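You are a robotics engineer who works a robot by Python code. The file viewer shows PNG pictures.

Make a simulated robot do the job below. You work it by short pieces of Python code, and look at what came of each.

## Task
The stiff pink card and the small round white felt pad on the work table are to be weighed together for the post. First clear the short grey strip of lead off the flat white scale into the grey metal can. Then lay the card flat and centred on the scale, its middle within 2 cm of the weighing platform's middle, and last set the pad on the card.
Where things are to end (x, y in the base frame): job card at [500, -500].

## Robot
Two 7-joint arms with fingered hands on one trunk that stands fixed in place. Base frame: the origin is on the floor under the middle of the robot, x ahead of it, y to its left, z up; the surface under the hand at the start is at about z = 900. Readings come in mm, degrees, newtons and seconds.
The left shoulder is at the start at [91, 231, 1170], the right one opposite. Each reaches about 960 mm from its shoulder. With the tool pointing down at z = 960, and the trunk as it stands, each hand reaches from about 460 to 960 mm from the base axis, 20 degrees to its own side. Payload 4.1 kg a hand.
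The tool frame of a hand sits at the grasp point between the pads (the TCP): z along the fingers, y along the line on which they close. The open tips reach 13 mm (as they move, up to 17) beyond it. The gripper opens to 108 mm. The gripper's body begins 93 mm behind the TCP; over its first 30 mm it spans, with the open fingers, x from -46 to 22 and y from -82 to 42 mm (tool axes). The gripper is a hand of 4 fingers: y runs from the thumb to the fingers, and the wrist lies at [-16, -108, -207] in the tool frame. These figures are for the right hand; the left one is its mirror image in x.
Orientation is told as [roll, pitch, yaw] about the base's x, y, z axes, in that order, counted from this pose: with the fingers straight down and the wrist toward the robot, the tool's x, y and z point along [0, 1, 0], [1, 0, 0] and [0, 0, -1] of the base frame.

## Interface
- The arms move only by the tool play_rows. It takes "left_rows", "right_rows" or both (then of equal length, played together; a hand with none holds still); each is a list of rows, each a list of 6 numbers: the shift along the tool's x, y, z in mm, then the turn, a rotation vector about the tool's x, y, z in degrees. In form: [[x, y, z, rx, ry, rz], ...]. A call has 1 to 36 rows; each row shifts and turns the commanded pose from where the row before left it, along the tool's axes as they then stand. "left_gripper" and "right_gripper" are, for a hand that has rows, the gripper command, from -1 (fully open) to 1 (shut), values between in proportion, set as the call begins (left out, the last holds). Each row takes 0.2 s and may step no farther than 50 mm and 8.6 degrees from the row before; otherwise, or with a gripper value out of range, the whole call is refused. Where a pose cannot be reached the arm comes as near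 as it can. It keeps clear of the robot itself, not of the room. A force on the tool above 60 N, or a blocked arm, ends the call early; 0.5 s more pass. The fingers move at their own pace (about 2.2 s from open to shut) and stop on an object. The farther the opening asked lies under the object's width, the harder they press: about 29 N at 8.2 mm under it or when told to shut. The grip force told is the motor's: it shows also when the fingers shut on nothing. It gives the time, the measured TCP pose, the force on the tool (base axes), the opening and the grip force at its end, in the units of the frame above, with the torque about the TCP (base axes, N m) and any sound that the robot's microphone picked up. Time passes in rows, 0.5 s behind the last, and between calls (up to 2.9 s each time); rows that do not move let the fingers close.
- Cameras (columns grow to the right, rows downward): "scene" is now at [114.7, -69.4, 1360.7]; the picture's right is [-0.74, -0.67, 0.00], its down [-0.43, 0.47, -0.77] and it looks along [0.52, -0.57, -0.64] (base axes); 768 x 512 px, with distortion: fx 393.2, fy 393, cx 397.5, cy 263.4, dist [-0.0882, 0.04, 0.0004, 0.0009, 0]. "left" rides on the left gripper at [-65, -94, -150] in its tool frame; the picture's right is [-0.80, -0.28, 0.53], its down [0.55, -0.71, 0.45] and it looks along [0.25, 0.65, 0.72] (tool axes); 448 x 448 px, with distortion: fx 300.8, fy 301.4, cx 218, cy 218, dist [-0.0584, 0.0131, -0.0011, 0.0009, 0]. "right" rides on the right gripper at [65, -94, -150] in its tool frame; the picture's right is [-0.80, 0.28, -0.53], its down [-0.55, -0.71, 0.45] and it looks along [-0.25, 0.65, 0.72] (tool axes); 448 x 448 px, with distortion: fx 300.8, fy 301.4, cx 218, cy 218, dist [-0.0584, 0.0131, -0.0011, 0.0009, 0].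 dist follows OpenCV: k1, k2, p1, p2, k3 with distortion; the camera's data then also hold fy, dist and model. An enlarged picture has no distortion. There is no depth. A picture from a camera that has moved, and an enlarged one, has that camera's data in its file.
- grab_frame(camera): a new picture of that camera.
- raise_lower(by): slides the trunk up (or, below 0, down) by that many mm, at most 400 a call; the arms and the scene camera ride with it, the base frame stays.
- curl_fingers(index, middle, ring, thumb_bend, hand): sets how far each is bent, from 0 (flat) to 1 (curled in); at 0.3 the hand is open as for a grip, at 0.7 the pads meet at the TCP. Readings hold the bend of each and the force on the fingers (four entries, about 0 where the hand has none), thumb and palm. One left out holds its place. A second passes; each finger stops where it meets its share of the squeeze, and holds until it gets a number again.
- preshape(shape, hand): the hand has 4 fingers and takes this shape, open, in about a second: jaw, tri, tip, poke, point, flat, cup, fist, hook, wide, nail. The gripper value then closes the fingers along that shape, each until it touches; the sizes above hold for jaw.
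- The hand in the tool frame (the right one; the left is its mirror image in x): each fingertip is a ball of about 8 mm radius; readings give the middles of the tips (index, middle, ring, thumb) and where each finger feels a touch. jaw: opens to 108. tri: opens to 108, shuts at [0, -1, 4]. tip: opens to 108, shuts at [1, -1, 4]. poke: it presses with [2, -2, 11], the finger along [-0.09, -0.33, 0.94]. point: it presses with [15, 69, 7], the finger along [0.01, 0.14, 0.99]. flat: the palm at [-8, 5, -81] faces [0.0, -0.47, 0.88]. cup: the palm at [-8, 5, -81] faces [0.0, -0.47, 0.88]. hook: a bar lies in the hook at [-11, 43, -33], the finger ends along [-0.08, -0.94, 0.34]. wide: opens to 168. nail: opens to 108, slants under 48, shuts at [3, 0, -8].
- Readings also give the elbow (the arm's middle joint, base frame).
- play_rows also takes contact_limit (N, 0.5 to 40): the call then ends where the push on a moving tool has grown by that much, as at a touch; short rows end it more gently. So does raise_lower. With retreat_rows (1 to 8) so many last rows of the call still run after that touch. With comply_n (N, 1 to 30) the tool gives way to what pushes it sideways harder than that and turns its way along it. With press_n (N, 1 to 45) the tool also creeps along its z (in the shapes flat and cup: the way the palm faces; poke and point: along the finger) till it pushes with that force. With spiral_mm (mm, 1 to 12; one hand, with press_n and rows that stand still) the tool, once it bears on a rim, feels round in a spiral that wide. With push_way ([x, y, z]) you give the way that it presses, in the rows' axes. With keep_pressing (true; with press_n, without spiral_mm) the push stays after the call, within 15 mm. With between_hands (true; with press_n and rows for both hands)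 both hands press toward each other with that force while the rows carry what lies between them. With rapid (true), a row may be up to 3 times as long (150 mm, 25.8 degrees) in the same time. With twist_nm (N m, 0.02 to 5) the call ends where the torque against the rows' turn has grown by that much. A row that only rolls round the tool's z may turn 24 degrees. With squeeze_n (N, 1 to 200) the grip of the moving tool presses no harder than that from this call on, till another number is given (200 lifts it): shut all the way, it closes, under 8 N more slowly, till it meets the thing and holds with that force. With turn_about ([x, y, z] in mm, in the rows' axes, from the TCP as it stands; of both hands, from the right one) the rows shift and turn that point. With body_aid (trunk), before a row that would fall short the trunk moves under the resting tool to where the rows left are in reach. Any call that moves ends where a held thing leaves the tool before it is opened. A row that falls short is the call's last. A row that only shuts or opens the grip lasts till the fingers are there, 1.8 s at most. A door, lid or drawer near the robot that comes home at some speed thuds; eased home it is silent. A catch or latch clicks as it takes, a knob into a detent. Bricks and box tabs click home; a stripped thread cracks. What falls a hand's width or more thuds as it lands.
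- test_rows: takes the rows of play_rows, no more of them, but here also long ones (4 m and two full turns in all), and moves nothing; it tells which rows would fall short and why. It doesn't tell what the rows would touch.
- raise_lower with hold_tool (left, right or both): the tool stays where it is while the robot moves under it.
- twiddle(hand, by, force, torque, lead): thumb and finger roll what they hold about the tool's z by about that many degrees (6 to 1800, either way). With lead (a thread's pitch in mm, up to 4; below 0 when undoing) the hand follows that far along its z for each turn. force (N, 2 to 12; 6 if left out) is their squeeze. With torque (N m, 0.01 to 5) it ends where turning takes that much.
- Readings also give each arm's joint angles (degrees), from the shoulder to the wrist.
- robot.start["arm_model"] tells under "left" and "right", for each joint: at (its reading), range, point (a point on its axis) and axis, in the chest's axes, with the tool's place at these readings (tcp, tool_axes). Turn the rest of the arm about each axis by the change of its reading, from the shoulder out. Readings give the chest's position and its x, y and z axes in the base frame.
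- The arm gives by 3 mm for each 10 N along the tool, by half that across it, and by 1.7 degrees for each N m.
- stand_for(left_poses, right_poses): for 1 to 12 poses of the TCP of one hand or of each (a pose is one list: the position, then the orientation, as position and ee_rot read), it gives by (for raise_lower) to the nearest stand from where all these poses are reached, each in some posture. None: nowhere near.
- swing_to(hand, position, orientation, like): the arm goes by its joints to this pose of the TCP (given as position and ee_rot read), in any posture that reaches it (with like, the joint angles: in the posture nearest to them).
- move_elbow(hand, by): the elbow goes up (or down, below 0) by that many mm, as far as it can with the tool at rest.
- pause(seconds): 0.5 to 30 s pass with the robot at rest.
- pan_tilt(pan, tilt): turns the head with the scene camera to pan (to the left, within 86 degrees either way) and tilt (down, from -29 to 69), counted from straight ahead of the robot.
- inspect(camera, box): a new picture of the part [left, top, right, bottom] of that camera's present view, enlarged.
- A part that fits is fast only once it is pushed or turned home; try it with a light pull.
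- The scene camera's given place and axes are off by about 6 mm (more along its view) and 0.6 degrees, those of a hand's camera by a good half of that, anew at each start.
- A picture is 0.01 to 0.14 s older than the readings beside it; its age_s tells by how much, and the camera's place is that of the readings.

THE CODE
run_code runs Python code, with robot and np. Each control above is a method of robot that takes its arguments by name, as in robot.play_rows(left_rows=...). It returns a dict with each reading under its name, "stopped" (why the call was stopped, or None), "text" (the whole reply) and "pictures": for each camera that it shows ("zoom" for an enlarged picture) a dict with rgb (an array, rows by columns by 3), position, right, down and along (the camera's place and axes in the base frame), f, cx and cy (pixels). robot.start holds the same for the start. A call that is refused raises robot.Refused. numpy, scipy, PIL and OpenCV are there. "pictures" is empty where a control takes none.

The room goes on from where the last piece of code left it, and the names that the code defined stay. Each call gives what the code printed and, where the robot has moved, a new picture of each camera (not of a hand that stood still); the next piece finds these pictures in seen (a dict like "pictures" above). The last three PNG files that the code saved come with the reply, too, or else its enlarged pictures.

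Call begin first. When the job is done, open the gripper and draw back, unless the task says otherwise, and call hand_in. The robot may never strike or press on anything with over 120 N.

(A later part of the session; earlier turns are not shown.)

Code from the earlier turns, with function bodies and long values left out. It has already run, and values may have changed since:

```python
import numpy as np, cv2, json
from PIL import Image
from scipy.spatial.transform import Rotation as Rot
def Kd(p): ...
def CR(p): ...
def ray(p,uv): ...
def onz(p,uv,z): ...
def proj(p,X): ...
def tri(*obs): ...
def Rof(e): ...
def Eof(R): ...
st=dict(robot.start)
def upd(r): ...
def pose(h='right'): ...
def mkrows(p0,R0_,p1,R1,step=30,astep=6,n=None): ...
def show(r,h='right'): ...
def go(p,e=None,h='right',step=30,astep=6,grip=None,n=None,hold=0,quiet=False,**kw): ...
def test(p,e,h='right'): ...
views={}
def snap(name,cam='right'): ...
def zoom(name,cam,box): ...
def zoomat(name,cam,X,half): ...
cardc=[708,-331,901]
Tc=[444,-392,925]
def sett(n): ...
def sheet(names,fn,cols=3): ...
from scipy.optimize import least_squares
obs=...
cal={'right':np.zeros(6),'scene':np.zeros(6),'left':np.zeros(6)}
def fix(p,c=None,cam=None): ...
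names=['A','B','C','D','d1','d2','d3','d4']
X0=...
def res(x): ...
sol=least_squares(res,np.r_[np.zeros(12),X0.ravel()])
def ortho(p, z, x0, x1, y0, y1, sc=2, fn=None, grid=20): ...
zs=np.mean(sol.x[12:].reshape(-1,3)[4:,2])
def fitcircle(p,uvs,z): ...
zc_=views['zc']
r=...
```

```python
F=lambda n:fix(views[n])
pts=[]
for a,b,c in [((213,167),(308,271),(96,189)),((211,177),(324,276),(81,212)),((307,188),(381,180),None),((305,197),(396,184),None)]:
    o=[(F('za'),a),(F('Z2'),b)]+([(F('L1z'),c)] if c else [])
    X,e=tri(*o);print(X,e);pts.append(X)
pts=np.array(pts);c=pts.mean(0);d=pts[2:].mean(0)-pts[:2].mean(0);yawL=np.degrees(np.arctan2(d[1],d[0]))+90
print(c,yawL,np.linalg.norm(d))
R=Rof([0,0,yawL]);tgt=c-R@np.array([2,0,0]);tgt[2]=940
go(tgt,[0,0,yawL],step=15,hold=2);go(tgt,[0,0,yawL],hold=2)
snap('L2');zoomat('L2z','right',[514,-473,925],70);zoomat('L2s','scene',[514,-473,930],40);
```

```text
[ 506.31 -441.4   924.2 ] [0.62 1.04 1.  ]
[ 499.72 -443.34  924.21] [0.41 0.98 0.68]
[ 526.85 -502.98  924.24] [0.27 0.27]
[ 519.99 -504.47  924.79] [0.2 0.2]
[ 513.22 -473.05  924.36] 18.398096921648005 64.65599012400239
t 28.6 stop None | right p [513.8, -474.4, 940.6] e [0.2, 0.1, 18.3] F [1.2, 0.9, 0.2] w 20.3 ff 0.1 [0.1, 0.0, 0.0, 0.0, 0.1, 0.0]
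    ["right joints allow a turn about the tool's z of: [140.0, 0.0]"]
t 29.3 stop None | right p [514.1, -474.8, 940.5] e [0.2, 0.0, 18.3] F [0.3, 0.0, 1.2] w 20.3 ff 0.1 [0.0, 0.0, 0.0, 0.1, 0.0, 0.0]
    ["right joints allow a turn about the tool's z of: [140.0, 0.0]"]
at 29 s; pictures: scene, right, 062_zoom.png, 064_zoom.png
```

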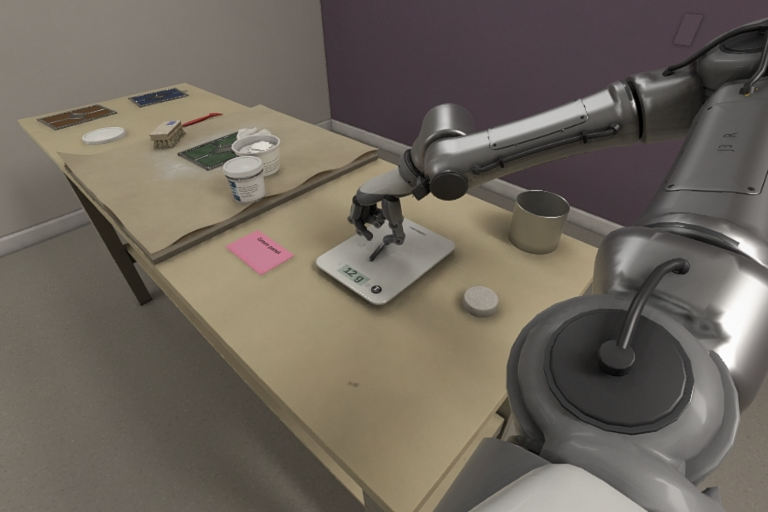

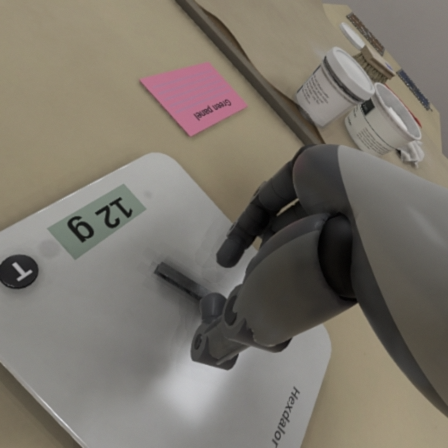

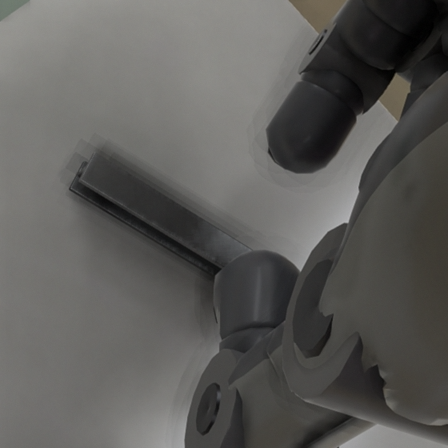

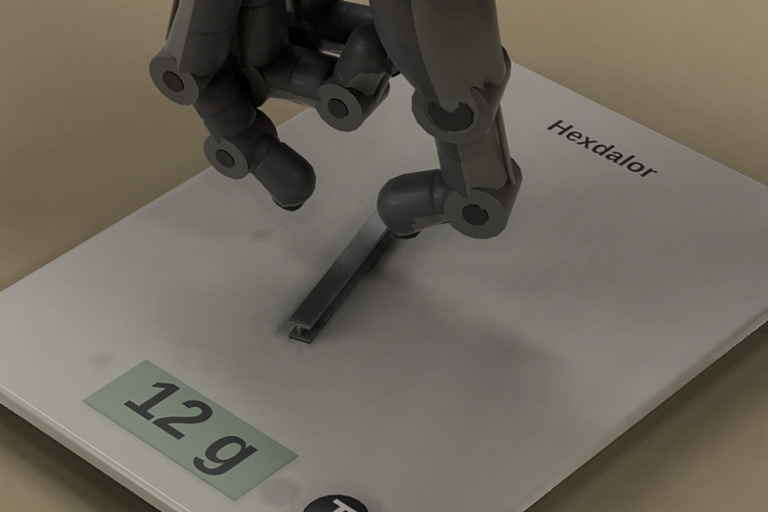

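```python
tgt[2]=923
go(tgt,[0,0,yawL],step=5,contact_limit=3)
r=upd(robot.play_rows(right_rows=[[0]*6]*6,press_n=3));show(r);print(r['right_fingertips'])
zoomat('L3z','right',[514,-473,925],70);zoomat('L3s','scene',[514,-473,930],40);
```

```text
t 30.6 stop None | right p [514.7, -475.7, 921.9] e [-0.2, -0.1, 18.7] F [0.0, 0.3, 1.1] w 20.3 ff 0.1 [0.0, 0.0, 0.0, 0.0, 0.0, 0.0]
    ["right joints allow a turn about the tool's z of: [130.0, 0.0]"]
t 32.2 stop None | right p [515.3, -476.9, 918.2] e [-0.2, -0.3, 18.7] F [1.0, -0.5, 3.6] w 20.5 ff 0.1 [3.1, 0.0, 0.0, 0.0, 0.1, 0.0]
    ["right joints allow a turn about the tool's z of: [130.0, 0.0]"]
[[2.0, 17.4, -8.0], [-8.5, -4.2, -50.6], [-27.6, -8.0, -60.9], [1.4, -16.9, -9.2]]
at 32 s; pictures: scene, right, 069_zoom.png, 071_zoom.png
```

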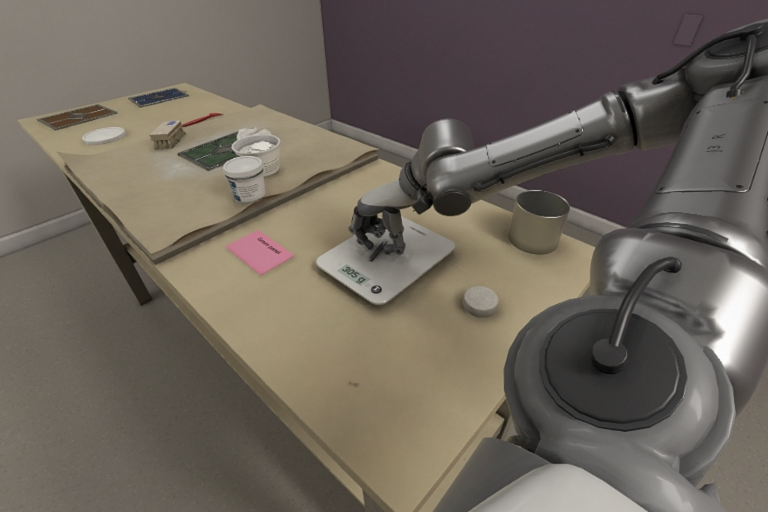

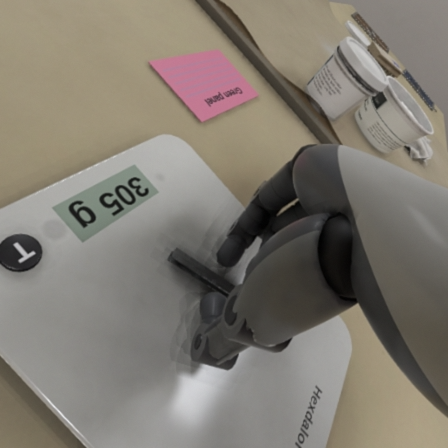

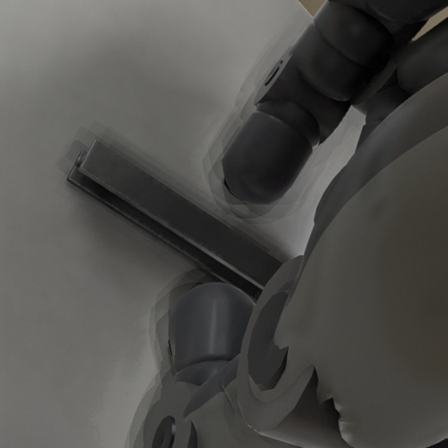

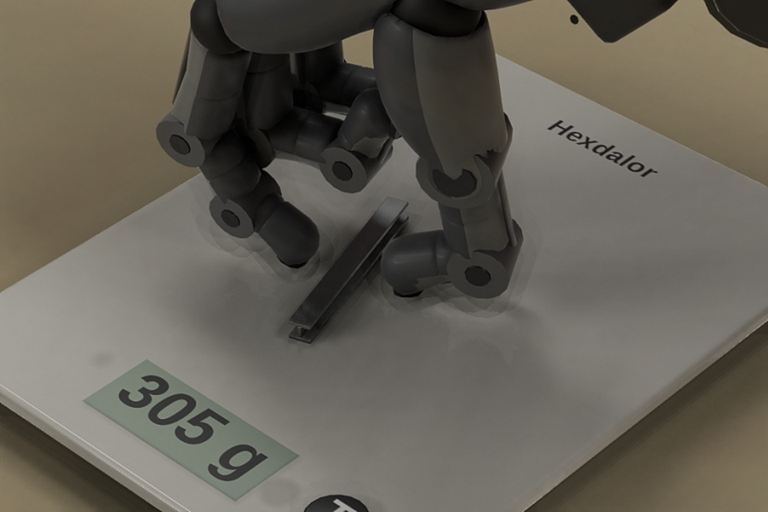

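```python
r=upd(robot.play_rows(right_rows=[[0]*6]*8,right_gripper=1,squeeze_n=5,press_n=3));show(r);print(r['right_fingertips'])
zoomat('L4s','scene',[514,-473,930],40)
r=upd(robot.play_rows(right_rows=[[0,0,-8,0,0,0]]*4));show(r);print(r['right_fingertips'])
zoomat('L5z','right',[514,-473,950],70);zoomat('L5s','scene',[514,-473,940],40);
```

```text
t 34.6 stop None | right p [515.4, -476.7, 917.9] e [-0.2, -0.2, 18.7] F [-0.6, 0.2, 3.9] w 3.3 ff 4.7 [6.6, 0.0, 0.0, 0.1, 4.9, 0.1]
    ["right joints allow a turn about the tool's z of: [140.0, 0.0]"]
[[2.9, 10.1, -8.5], [-8.9, -2.4, -61.0], [-26.6, -5.2, -69.3], [2.1, -7.6, -9.0]]
t 35.9 stop None | right p [514.0, -475.6, 950.3] e [-0.1, 0.0, 18.7] F [-0.2, -0.2, -0.1] w 2.2 ff 5.2 [3.2, 0.0, 0.1, 0.1, 3.1, 0.0]
    ["right joints allow a turn about the tool's z of: [140.0, -200.0]"]
[[2.5, 9.6, -8.3], [-9.0, -2.9, -62.2], [-26.7, -6.0, -68.8], [2.1, -7.6, -9.0]]
at 36 s; pictures: scene, right, 075_zoom.png, 078_zoom.png, 080_zoom.png
```

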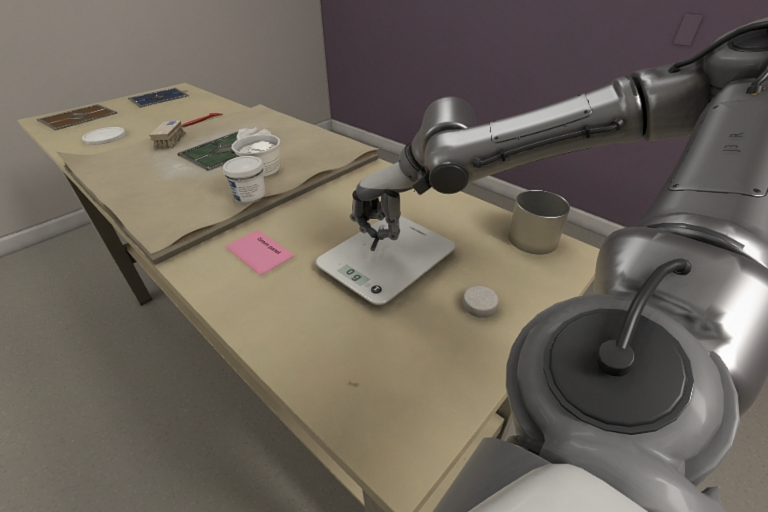

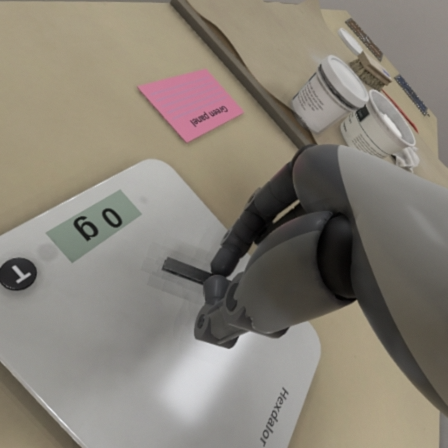

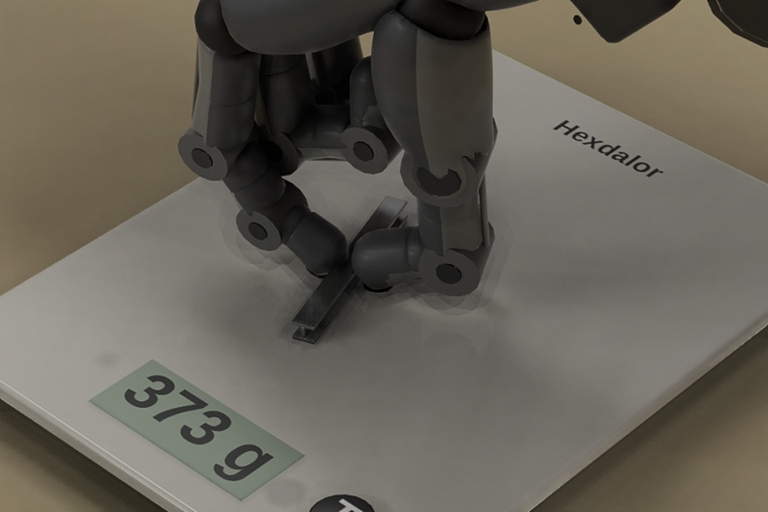

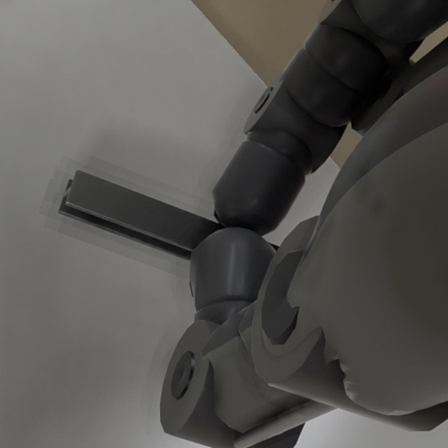

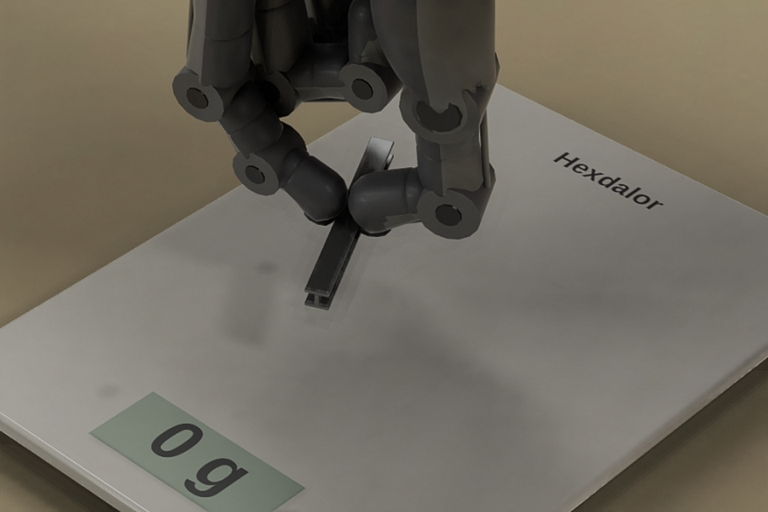

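```python
go([514,-476,1030],[0,0,18.7],step=12)
test([327,-723,1030],[0,0,0])
go([327,-723,1030],[0,0,0],step=15,hold=2)
snap('C1');zoomat('C1z','right',[327,-723,985],110);zoomat('C1s','scene',[327,-723,1000],70);
```

```text
t 37.7 stop None | right p [513.8, -477.4, 1029.8] e [-0.1, 0.0, 18.7] F [-0.2, -0.5, -1.2] w 0.5 ff 4.7 [3.5, 0.1, 0.0, 0.0, 3.4, 0.0]
    ["right joints allow a turn about the tool's z of: [140.0, -190.0]"]
every row is in reach
right fingertips at the last pose, as now bent (base frame): [[335.0, -718.0, 1037.0], [323.0, -731.0, 1091.0], [321.0, -749.0, 1098.0], [318.0, -720.0, 1038.0]]
t 42.8 stop None | right p [327.5, -720.7, 1029.4] e [0.1, -0.2, 0.1] F [-0.1, -0.9, -1.2] w 0.3 ff 5.2 [4.0, 0.0, 0.1, 0.0, 4.1, 0.1]
    ["right joints allow a turn about the tool's z of: [160.0, -150.0]"]
at 43 s; pictures: scene, right, 087_zoom.png, 089_zoom.png
```

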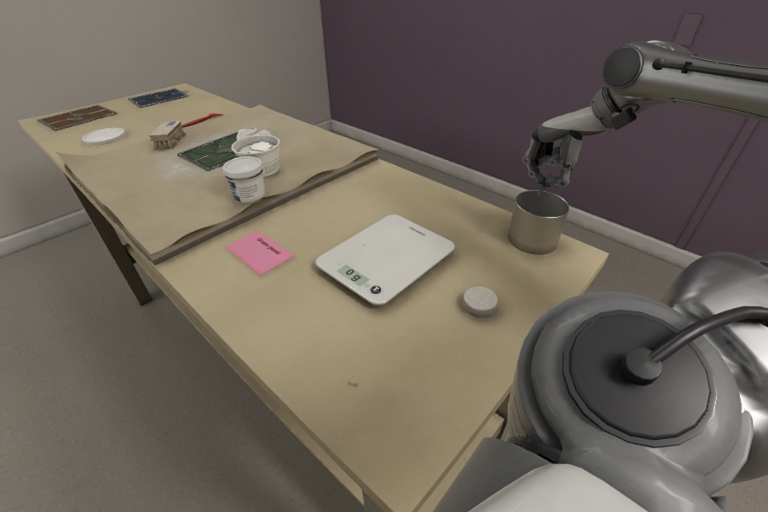

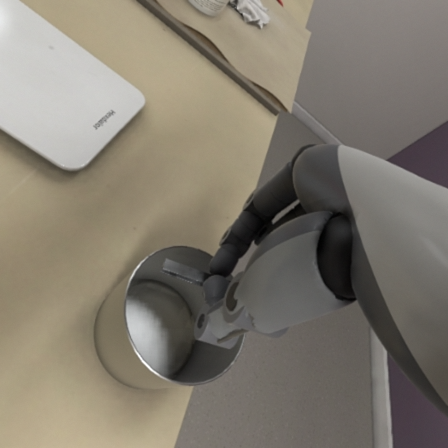

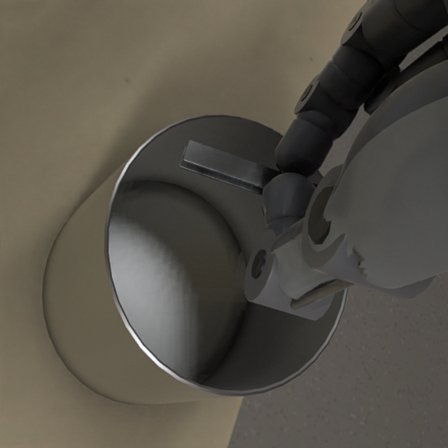

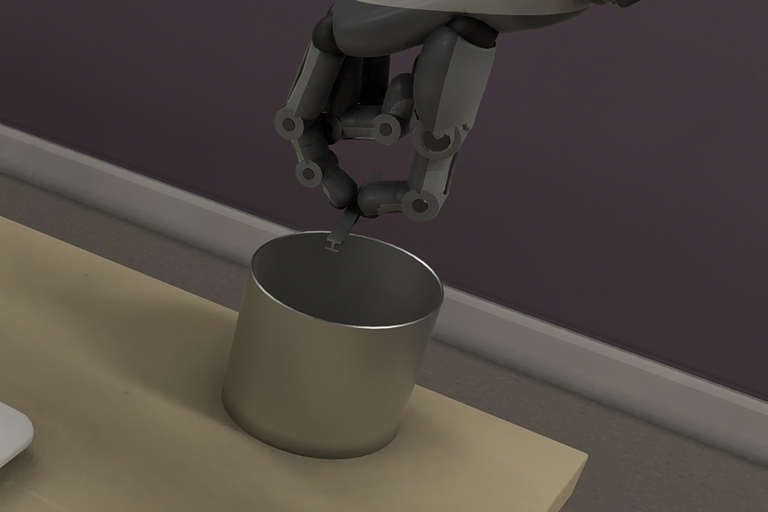

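```python
for z in (980,985,990):
    print(z,fitcircle(views['C1z'],[(107,230),(117,182),(150,138),(215,115),(270,127),(112,280),(135,335),(175,377),(230,394),(290,378),(335,330)],z),
      fitcircle(views['C1s'],[(252,262),(270,240),(310,232),(380,240),(425,263),(443,292),(425,317),(375,327),(310,318),(268,293)],z))
print(tri((F('C1z'),(186,148)),(F('C1s'),(333,240))), pose()[0])
```

```text
980 (array([ 329.27, -730.3 ]), np.float64(50.86951721522965), np.float64(0.3506896393853401)) (array([ 330.13, -732.17]), np.float64(49.512445690787885), np.float64(0.6001855949784088))
985 (array([ 326.94, -728.33]), np.float64(49.59674722522621), np.float64(0.34191528347932426)) (array([ 327.23, -723.49]), np.float64(48.86235625860925), np.float64(0.5923052669679251))
990 (array([ 324.61, -726.36]), np.float64(48.32397723523032), np.float64(0.333140927573301)) (array([ 324.32, -714.82]), np.float64(48.212266826423125), np.float64(0.5844249389574183))
(array([ 325.67, -686.31, 1022.95]), array([0.09, 0.09])) [ 327.5 -720.7 1029.4]
at 43 s; pictures: none, as the robot has not moved
```

```python
go([332,-730,1010],[0,0,0],step=10,hold=2)
go([332,-730,960],[0,0,0],step=5,contact_limit=2)
snap('C2');zoomat('C2z','right',[327,-729,965],130);zoomat('C2s','scene',[327,-723,980],60);
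```

```text
t 44.3 stop None | right p [331.3, -730.9, 1011.4] e [-0.1, 0.1, -0.2] F [-0.2, -0.2, 0.0] w 0.4 ff 5.2 [4.2, 0.1, 0.0, 0.0, 4.1, 0.0]
    ["right joints allow a turn about the tool's z of: [170.0, -160.0]"]
t 47.0 stop None | right p [331.8, -730.1, 957.8] e [-0.1, 0.0, -0.2] F [0.1, -0.3, 0.6] w 0.0 ff 4.9 [4.5, 0.0, 0.0, 0.0, 4.3, 0.1]
    ["right joints allow a turn about the tool's z of: [10.0, -160.0]"]
at 47 s; pictures: scene, right, 095_zoom.png, 097_zoom.png
```

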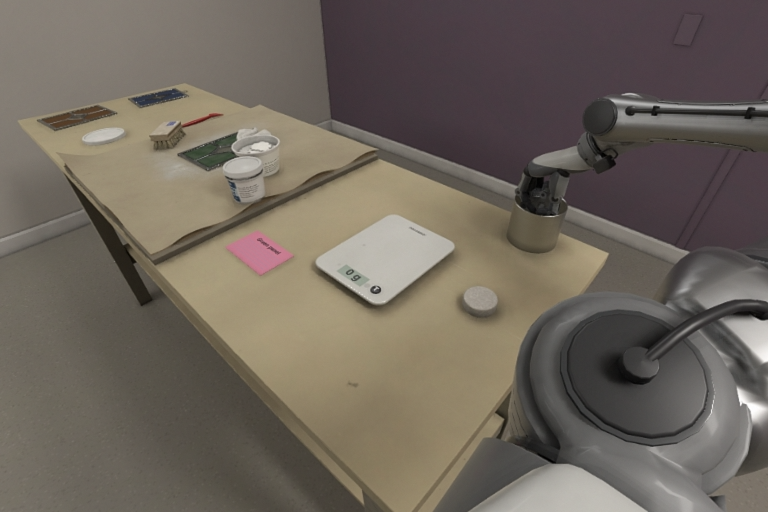

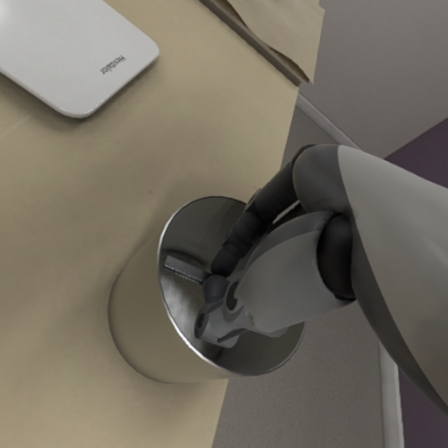

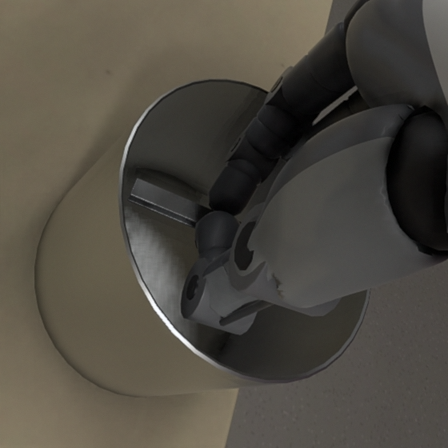

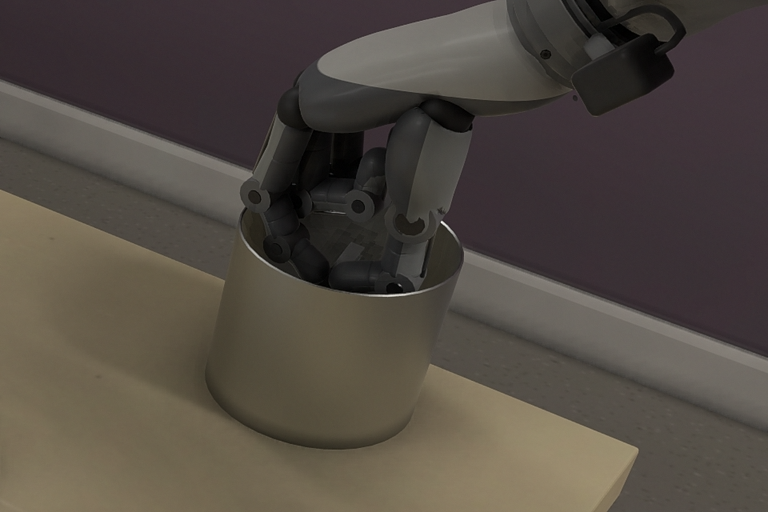

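```python
r=upd(robot.play_rows(right_rows=[[0]*6]*6,right_gripper=0.72));show(r);print(r['right_fingertips'])
zoomat('C3z','right',[327,-729,965],130)
go([332,-730,1040],[0,0,0],step=8,contact_limit=4)
go([370,-770,1060],[0,0,0],step=20)
snap('C4');zoomat('C4z','right',[327,-729,945],110);zoomat('C4s','scene',[327,-723,950],60);
```

```text
t 49.5 stop None | right p [331.6, -730.0, 957.7] e [-0.2, -0.3, -0.2] F [0.4, -0.1, 1.6] w 12.9 ff 0.0 [11.3, 0.0, 0.0, 0.1, 10.4, 0.0]
    ["right joints allow a turn about the tool's z of: [10.0, -160.0]"]
[[2.1, 14.4, -6.9], [-10.1, -5.4, -52.3], [-27.5, -7.2, -60.6], [0.8, -13.6, -8.7]]
t 53.1 stop None | right p [333.9, -729.1, 1040.4] e [0.0, 0.0, 0.4] F [-0.7, 0.3, -0.6] w 16.2 ff 0.1 [0.0, 0.0, 0.1, 0.0, 0.1, 0.2]
    ["right joints allow a turn about the tool's z of: [150.0, -150.0]"]
t 54.2 stop None | right p [369.3, -772.2, 1060.9] e [0.3, 0.2, -0.2] F [0.0, -0.6, 0.4] w 16.2 ff 0.0 [0.0, 0.0, 0.0, 0.1, 0.0, 0.1]
    ["right joints allow a turn about the tool's z of: [150.0, -80.0]"]
at 54 s; pictures: scene, right, 101_zoom.png, 106_zoom.png, 108_zoom.png
```

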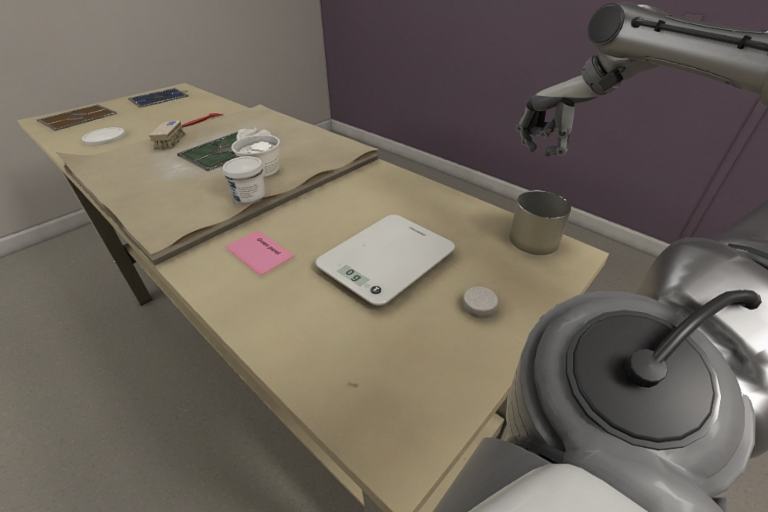

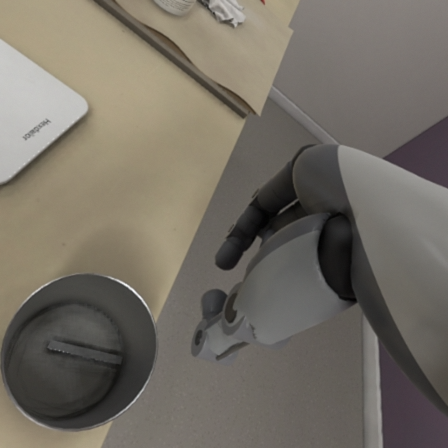

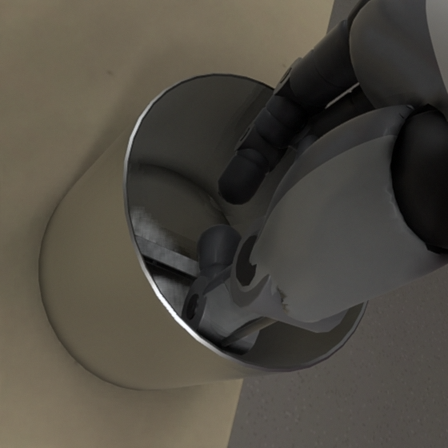

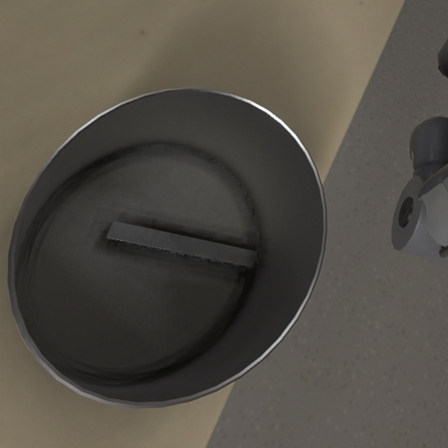

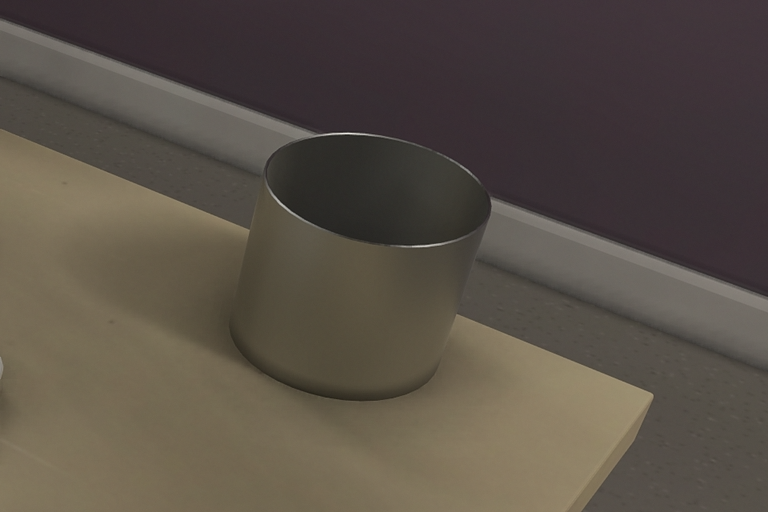

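```python
print('can rim',fitcircle(views['C4z'],[(9,270),(30,190),(95,118),(190,89),(275,120),(322,190),(320,265),(270,350),(200,395),(140,407),(60,380),(20,325)],982))
go([600,-450,1080],[0,0,0],step=40)
r=upd(robot.preshape(shape='jaw',hand='right'))
go([699,-335,980],[0,0,0],step=25,grip=-0.5,hold=3)
print(st['right_fingertips'])
test([670,-265,913],[0,0,90]);test([670,-265,913],[0,0,-90]);test([660,-150,905],[0,0,0])
snap('K1');zoomat('K1z','right',[699,-335,902],130)
ortho(views['K1'],902,600,840,-420,-140,3,'a.png');
```

```text
can rim (array([ 323.21, -729.36]), np.float64(49.60504872575075), np.float64(0.355171934415411))
t 56.7 stop None | right p [599.6, -447.5, 1077.6] e [0.0, 0.2, -0.2] F [-0.5, -0.2, -0.3] w 16.2 ff 0.0 [0.1, 0.0, 0.0, 0.0, 0.1, 0.0]
    ["right joints allow a turn about the tool's z of: [160.0, -190.0]"]
t 60.3 stop None | right p [700.0, -335.1, 981.3] e [-0.3, 0.2, 0.3] F [-0.3, 0.5, 0.9] w 79.7 ff 0.0 [0.0, 0.0, 0.0, 0.1, 0.0, 0.0]
    ["right joints allow a turn about the tool's z of: [160.0, -140.0]"]
[[8.8, 47.6, 4.3], [-10.4, 47.5, 4.0], [-28.5, 49.1, -0.4], [-4.7, -48.4, 3.1]]
every row is in reach
right fingertips at the last pose, as now bent (base frame): [[662.0, -217.0, 909.0], [681.0, -217.0, 909.0], [699.0, -216.0, 913.0], [676.0, -313.0, 909.0]]
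every row is in reach
right fingertips at the last pose, as now bent (base frame): [[680.0, -313.0, 909.0], [661.0, -313.0, 908.0], [643.0, -314.0, 912.0], [666.0, -217.0, 910.0]]
every row is in reach
right fingertips at the last pose, as now bent (base frame): [[709.0, -141.0, 901.0], [709.0, -160.0, 901.0], [710.0, -178.0, 905.0], [613.0, -155.0, 902.0]]
at 60 s; pictures: scene, right, a.png
```

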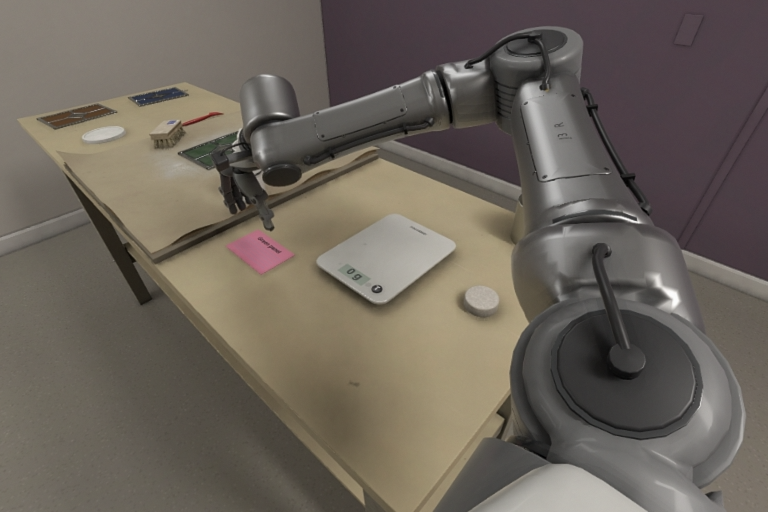

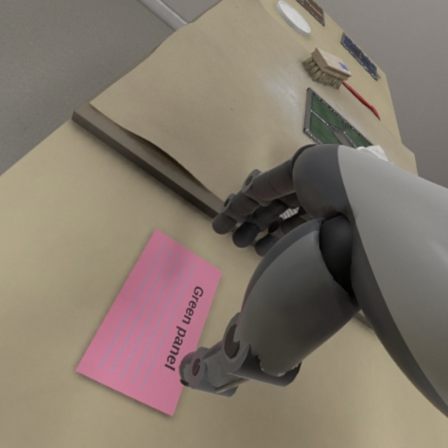

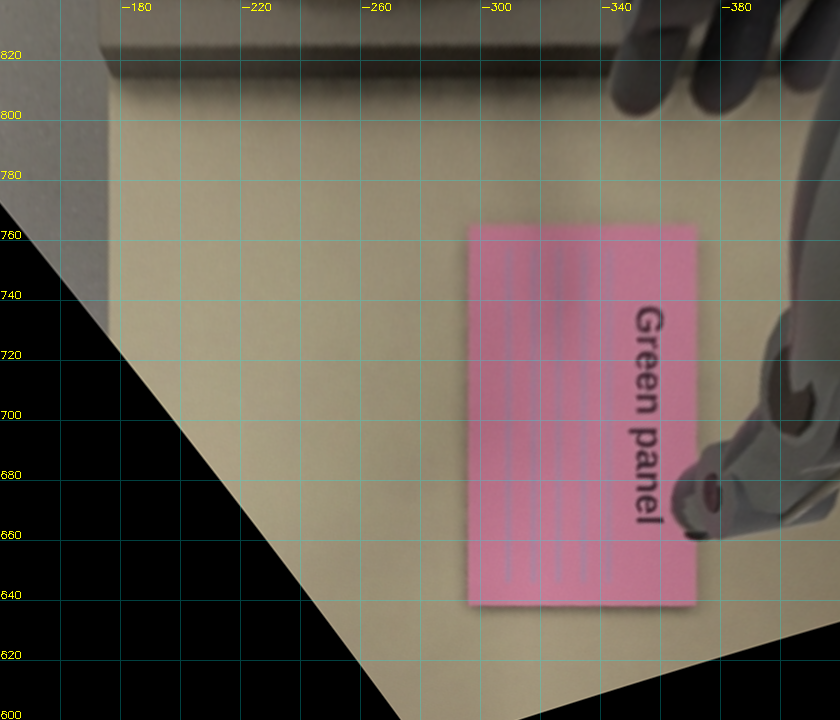

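```python
go([700,-332,925],[0,0,0],step=15,hold=1)
go([700,-332,910],[0,0,0],step=2,contact_limit=2)
r=upd(robot.play_rows(right_rows=[[0]*6]*5,press_n=4));show(r);print(r['right_fingertips'])
zoomat('K2s','scene',[700,-335,915],40);
```

```text
t 61.6 stop None | right p [700.6, -332.0, 924.7] e [0.2, -0.1, -0.2] F [-0.7, 0.3, 0.2] w 79.7 ff 0.0 [0.0, 0.1, 0.0, 0.0, 0.0, 0.0]
    ["right joints allow a turn about the tool's z of: [130.0, -150.0]"]
t 63.6 stop stopped in row 8 (right hand): the force on the tool changed by as much as was asked; the commanded pose now lies on the row's line, as far along as the tool got | right p [701.5, -332.7, 914.2] e [0.2, -0.2, -0.1] F [0.6, 0.3, 1.2] w 79.7 ff 0.1 [0.0, 1.3, 0.1, 0.0, 0.0, 0.1]
    ["right joints allow a turn about the tool's z of: [130.0, -150.0]", "stopped in row 8 (right hand): the force on the tool changed by as much as was asked; the commanded pose now lies on the row's line, as far along as the tool got"]
t 64.8 stop None | right p [701.2, -332.8, 913.7] e [0.1, -0.6, -0.3] F [0.6, -0.3, 4.1] w 79.7 ff 0.1 [0.0, 4.6, 0.0, 0.0, 0.1, 0.1]
    ["right joints allow a turn about the tool's z of: [130.0, -200.0]"]
[[8.8, 47.6, 4.3], [-10.4, 47.5, 4.0], [-28.5, 49.1, -0.4], [-4.7, -48.4, 3.1]]
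at 65 s; pictures: scene, right, 124_zoom.png
```

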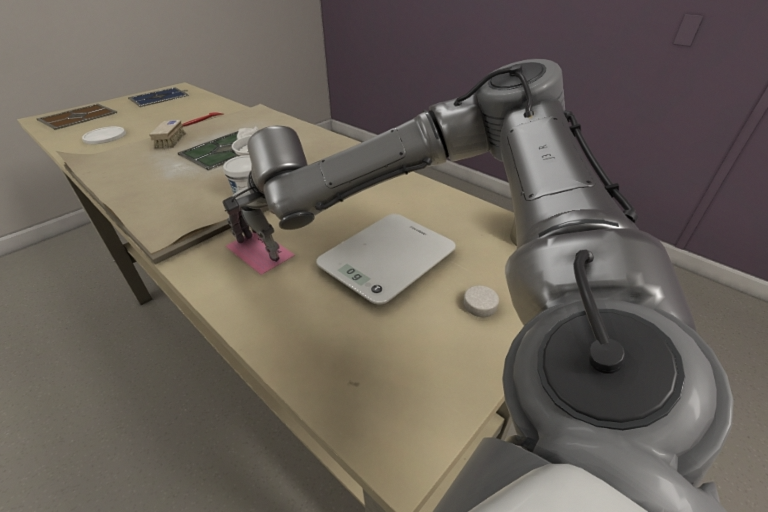

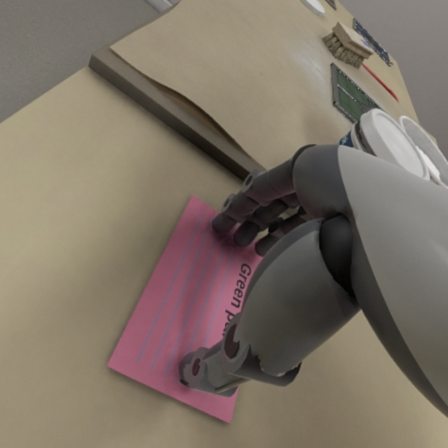

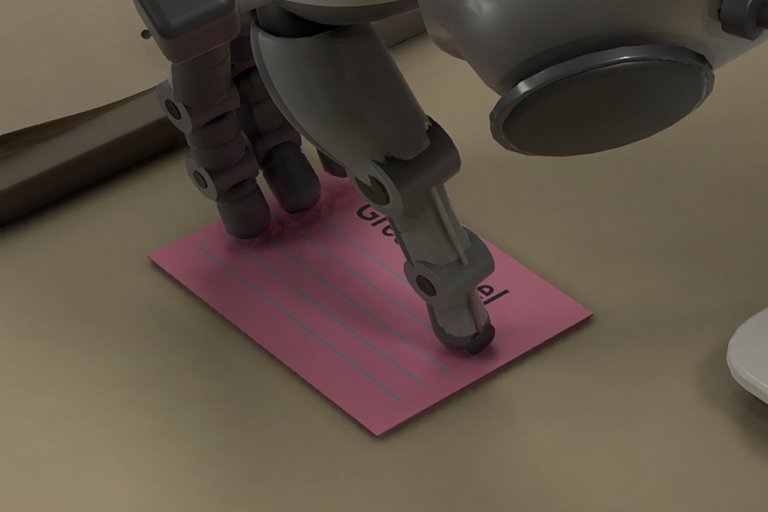

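```python
for i in range(6):
    r=upd(robot.play_rows(right_rows=[[0,0,0,-0.5,0,0]]+[[0]*6]*3,press_n=5));show(r)
    f=r['right_finger forces']
    if f[4]>1.8: break
```

```text
t 66.0 stop None | right p [700.7, -332.8, 915.2] e [0.0, -0.8, -0.2] F [0.6, -0.6, 4.3] w 79.8 ff 0.0 [0.0, 0.6, 0.1, 0.0, 4.0, 0.0]
    ["right joints allow a turn about the tool's z of: [130.0, -30.0]"]
at 66 s; pictures: scene
```

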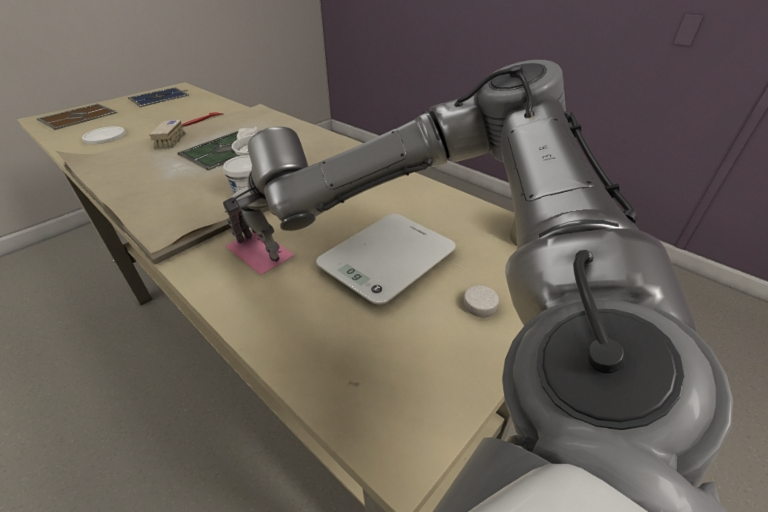

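```python
r=upd(robot.play_rows(right_rows=[[0,0,0,0.2,0,0]]+[[0]*6]*4,press_n=8));show(r)
def cardpose(p,z=902):
    q=fix(p);im=p['rgb'].astype(int)
    m=((im[...,0]-im[...,1])>28)&((im[...,2]-im[...,1])>4)
    m=cv2.morphologyEx(m.astype('u1'),cv2.MORPH_OPEN,np.ones((2,2),'u1'))
    n,lab,stt,_=cv2.connectedComponentsWithStats(m)
    k=1+np.argmax(stt[1:,4]);cs,_=cv2.findContours((lab==k).astype('u1'),cv2.RETR_EXTERNAL,cv2.CHAIN_APPROX_NONE)
    P=np.array([onz(q,uv,z)[:2] for uv in cs[0][:,0].astype(float)],'f4')
    (cx,cy),(w,h),a=cv2.minAreaRect(P)
    if w<h:w,h,a=h,w,a+90
    return np.round([cx,cy,w,h,(a+90)%180-90],1)
def slide(dx,dy,dyaw,N=8,n=None,**kw):
    p0,R0_=pose();R1=Rot.from_euler('z',dyaw,degrees=True).as_matrix()@R0_
    rows=mkrows(p0,R0_,p0+[dx,dy,0],R1,4,2,n)
    r=upd(robot.play_rows(right_rows=rows+[[0]*6]*2,press_n=N,**kw));show(r);return r
print(cardpose(snap('K3')))
slide(-8,15,20)
print(cardpose(snap('K4')))
```

```text
t 67.5 stop None | right p [700.2, -332.3, 915.2] e [0.1, -0.6, 0.0] F [-1.4, -0.1, 9.0] w 78.2 ff 1.8 [0.1, 3.5, 0.0, 0.1, 4.8, 0.0]
    ["right joints allow a turn about the tool's z of: [130.0, -30.0]"]
[ 700.9 -333.3  125.2   75.2   -0.2]
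t 70.1 stop None | right p [692.8, -316.8, 915.3] e [0.0, -0.2, 19.9] F [1.3, -0.3, 6.2] w 78.8 ff 0.0 [0.0, 2.8, 0.1, 0.0, 3.8, 0.0]
    ["right joints allow a turn about the tool's z of: [140.0, -180.0]"]
[ 698.7 -332.4  124.5   75.3    0.1]
at 70 s; pictures: scene, right
```

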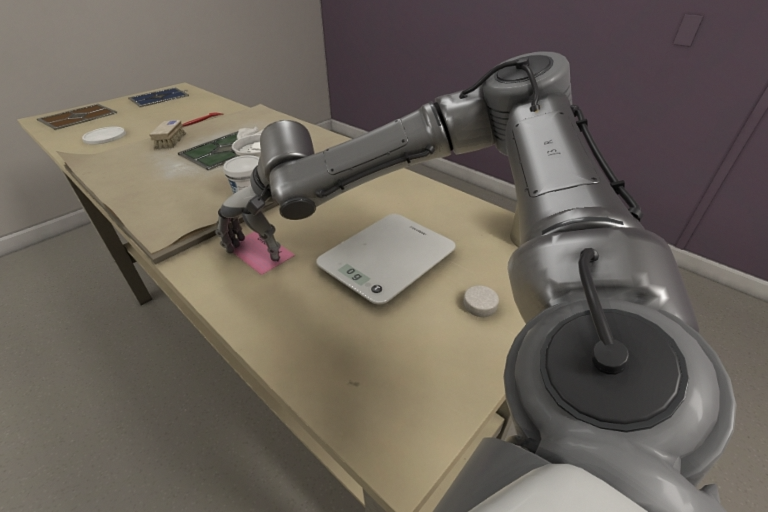

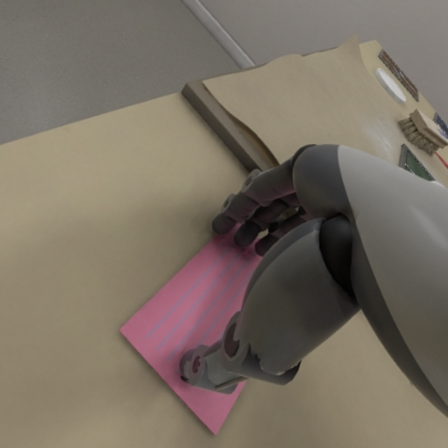

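```python
p0,_=pose();go(p0+[0,0,25],step=10)
# fingers alone, thumb lifted by pitching forward
e=[0,4,0];R=Rof(e);tip=np.array([-1,47.5,4.0])
c=np.array([699,-333,902+8+6.])
go(c+[0,0,15]-R@tip,e,step=15,hold=1)
go(c-R@tip-[0,0,8],e,step=2.5,contact_limit=2)
r=upd(robot.play_rows(right_rows=[[0]*6]*4,press_n=5));show(r)
print(cardpose(snap('K5')))
p0,R0_=pose()
r=upd(robot.play_rows(right_rows=mkrows(p0,R0_,p0+[0,20,0],R0_,3),press_n=5));show(r)
print(cardpose(snap('K6')))
zoomat('K6s','scene',[700,-325,915],40);
```

```text
t 71.2 stop None | right p [692.2, -318.1, 934.2] e [0.1, -0.4, 20.0] F [-0.1, 0.0, -0.3] w 80.1 ff 0.1 [0.1, 0.0, 0.1, 0.0, 0.0, 0.0]
    ["right joints allow a turn about the tool's z of: [150.0, -180.0]"]
t 72.3 stop None | right p [652.1, -331.2, 940.0] e [0.3, 3.6, -0.3] F [0.0, 0.0, 0.3] w 80.1 ff 0.1 [0.1, 0.1, 0.0, 0.1, 0.0, 0.0]
    ["right joints allow a turn about the tool's z of: [160.0, -210.0]"]
t 74.9 stop stopped in row 10 (right hand): the force on the tool changed by as much as was asked; the commanded pose now lies on the row's line, as far along as the tool got | right p [651.0, -332.1, 919.0] e [0.0, 3.7, -0.1] F [-0.3, -0.5, 2.1] w 80.8 ff 0.0 [0.0, 1.3, 0.0, 0.0, 0.1, 0.1]
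    ["right joints allow a turn about the tool's z of: [120.0, -210.0]", "stopped in row 10 (right hand): the force on the tool changed by as much as was asked; the commanded pose now lies on the row's line, as far along as the tool got"]
t 76.0 stop None | right p [652.0, -333.0, 917.4] e [-0.5, 3.8, 0.3] F [-0.4, 0.7, 4.9] w 80.8 ff 0.0 [0.0, 5.1, 0.0, 0.1, 0.0, 0.0]
    ["right joints allow a turn about the tool's z of: [120.0, -210.0]"]
[ 699.8 -331.1  126.1   71.3    0.1]
t 77.9 stop None | right p [651.6, -313.1, 919.0] e [-0.6, 3.6, 0.1] F [-0.6, -0.5, 5.0] w 80.9 ff 0.0 [0.0, 5.7, 0.1, 0.1, 0.1, 0.0]
    ["right joints allow a turn about the tool's z of: [120.0, -210.0]"]
[ 698.9 -321.4  126.    53.1    0.1]
at 78 s; pictures: scene, right, 141_zoom.png
```

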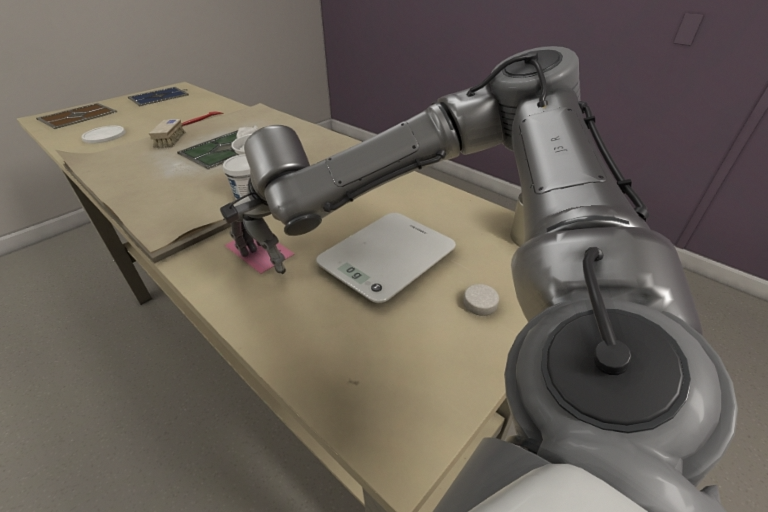

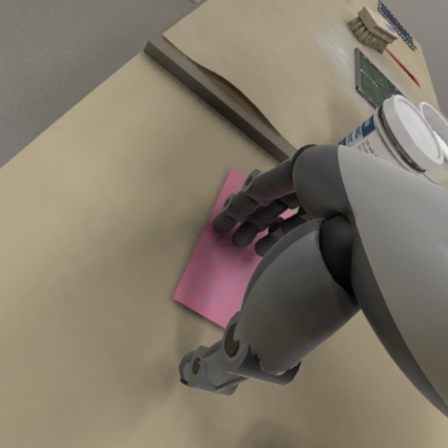

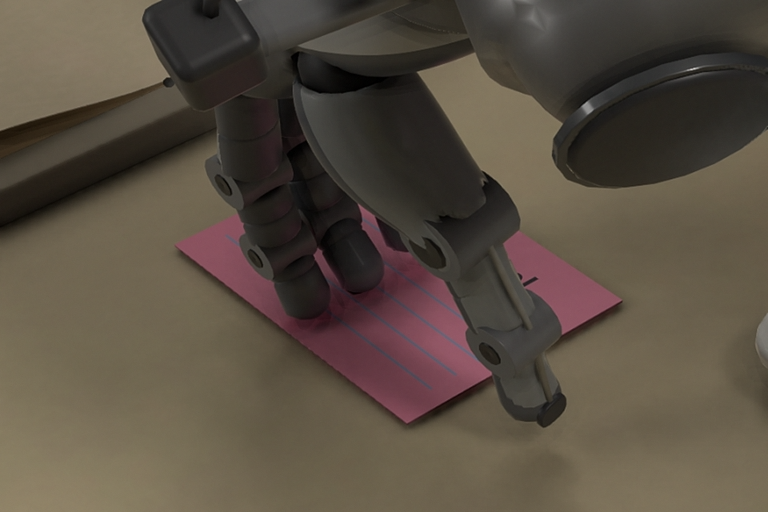

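```python
p0,_=pose();go(p0+[0,0,40],step=10)
go([699,-333,965],[0,0,90],step=20)
r=upd(robot.preshape(shape='nail',hand='right'))
for g in (-0.3,-0.45,-0.6,-0.7):
    r=upd(robot.play_rows(right_rows=[[0]*6]*5,right_gripper=g));print(g,r['right_width'],r['right_fingertips'])
go([699,-333,930],[0,0,90],step=10,hold=2)
print(cardpose(snap('K7')))
zoomat('K7s','scene',[700,-333,925],40);
```

```text
t 79.3 stop None | right p [650.1, -312.4, 955.4] e [-0.3, 4.2, 0.4] F [-0.1, 0.7, 0.4] w 81.0 ff 0.0 [0.0, 0.0, 0.0, 0.0, 0.1, 0.1]
    ["right joints allow a turn about the tool's z of: [150.0, -210.0]"]
t 82.9 stop None | right p [700.0, -333.3, 964.2] e [0.1, -0.2, 89.8] F [0.6, -0.3, -1.0] w 81.0 ff 0.1 [0.1, 0.0, 0.0, 0.1, 0.0, 0.1]
    ["right joints allow a turn about the tool's z of: [250.0, -50.0]"]
-0.3 69.9 [[-0.4, 43.0, 3.3], [-10.3, -3.7, -50.8], [-27.0, -6.9, -59.4], [-4.7, -43.3, 2.0]]
-0.45 79.0 [[-0.2, 47.5, 3.7], [-10.3, -3.7, -50.8], [-27.0, -6.9, -59.4], [-5.7, -47.7, 3.1]]
-0.6 85.7 [[-0.1, 51.7, 4.2], [-10.3, -3.7, -50.8], [-27.0, -6.9, -59.4], [-5.7, -51.2, 2.1]]
-0.7 92.3 [[-0.6, 54.2, 4.0], [-10.3, -3.7, -50.8], [-27.0, -6.9, -59.4], [-6.0, -54.1, 2.6]]
t 91.4 stop None | right p [699.8, -332.4, 931.8] e [-0.2, 0.0, 89.8] F [0.6, -0.3, 0.1] w 92.3 ff 0.0 [0.0, 0.1, 0.1, 0.0, 0.1, 0.1]
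    ["right joints allow a turn about the tool's z of: [220.0, -60.0]"]
[ 687.9 -334.1  103.5   76.2    0.1]
at 91 s; pictures: scene, right, 153_zoom.png
```

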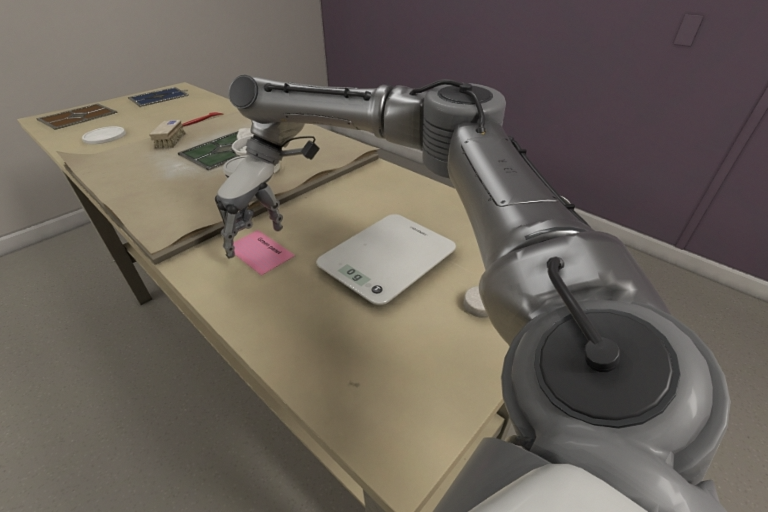

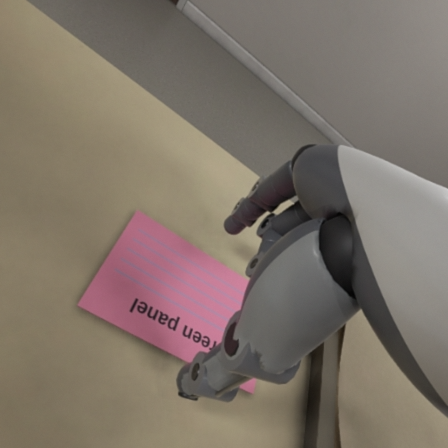

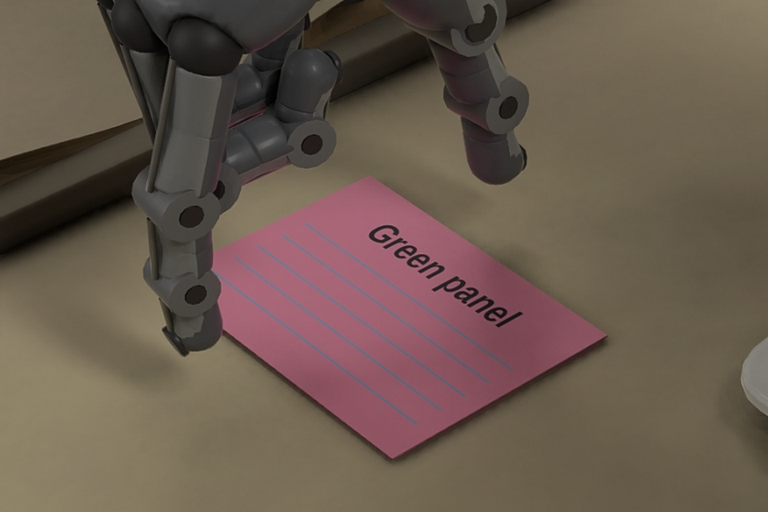

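```python
ims=[]
for g in (-0.15,0.0,0.07,0.14):
    r=upd(robot.play_rows(right_rows=[[0]*6]*4,right_gripper=g));print(g,r['right_width'],r['right_fingertips'][0],r['right_fingertips'][3])
    zoomat('n%g'%g,'scene',[700,-333,935],26);ims.append('n%g'%g)
sheet(ims,'a.png',2)
```

```text
-0.15 61.9 [0.6, 38.9, 0.1] [-4.0, -38.8, -2.5]
0.0 54.4 [0.0, 34.8, -3.7] [-1.7, -35.2, -5.3]
0.07 49.9 [-0.5, 32.4, -7.3] [-2.7, -31.2, -7.9]
0.14 47.9 [-0.4, 30.2, -7.5] [-1.4, -31.8, -8.6]
at 97 s; pictures: scene, right, a.png
```

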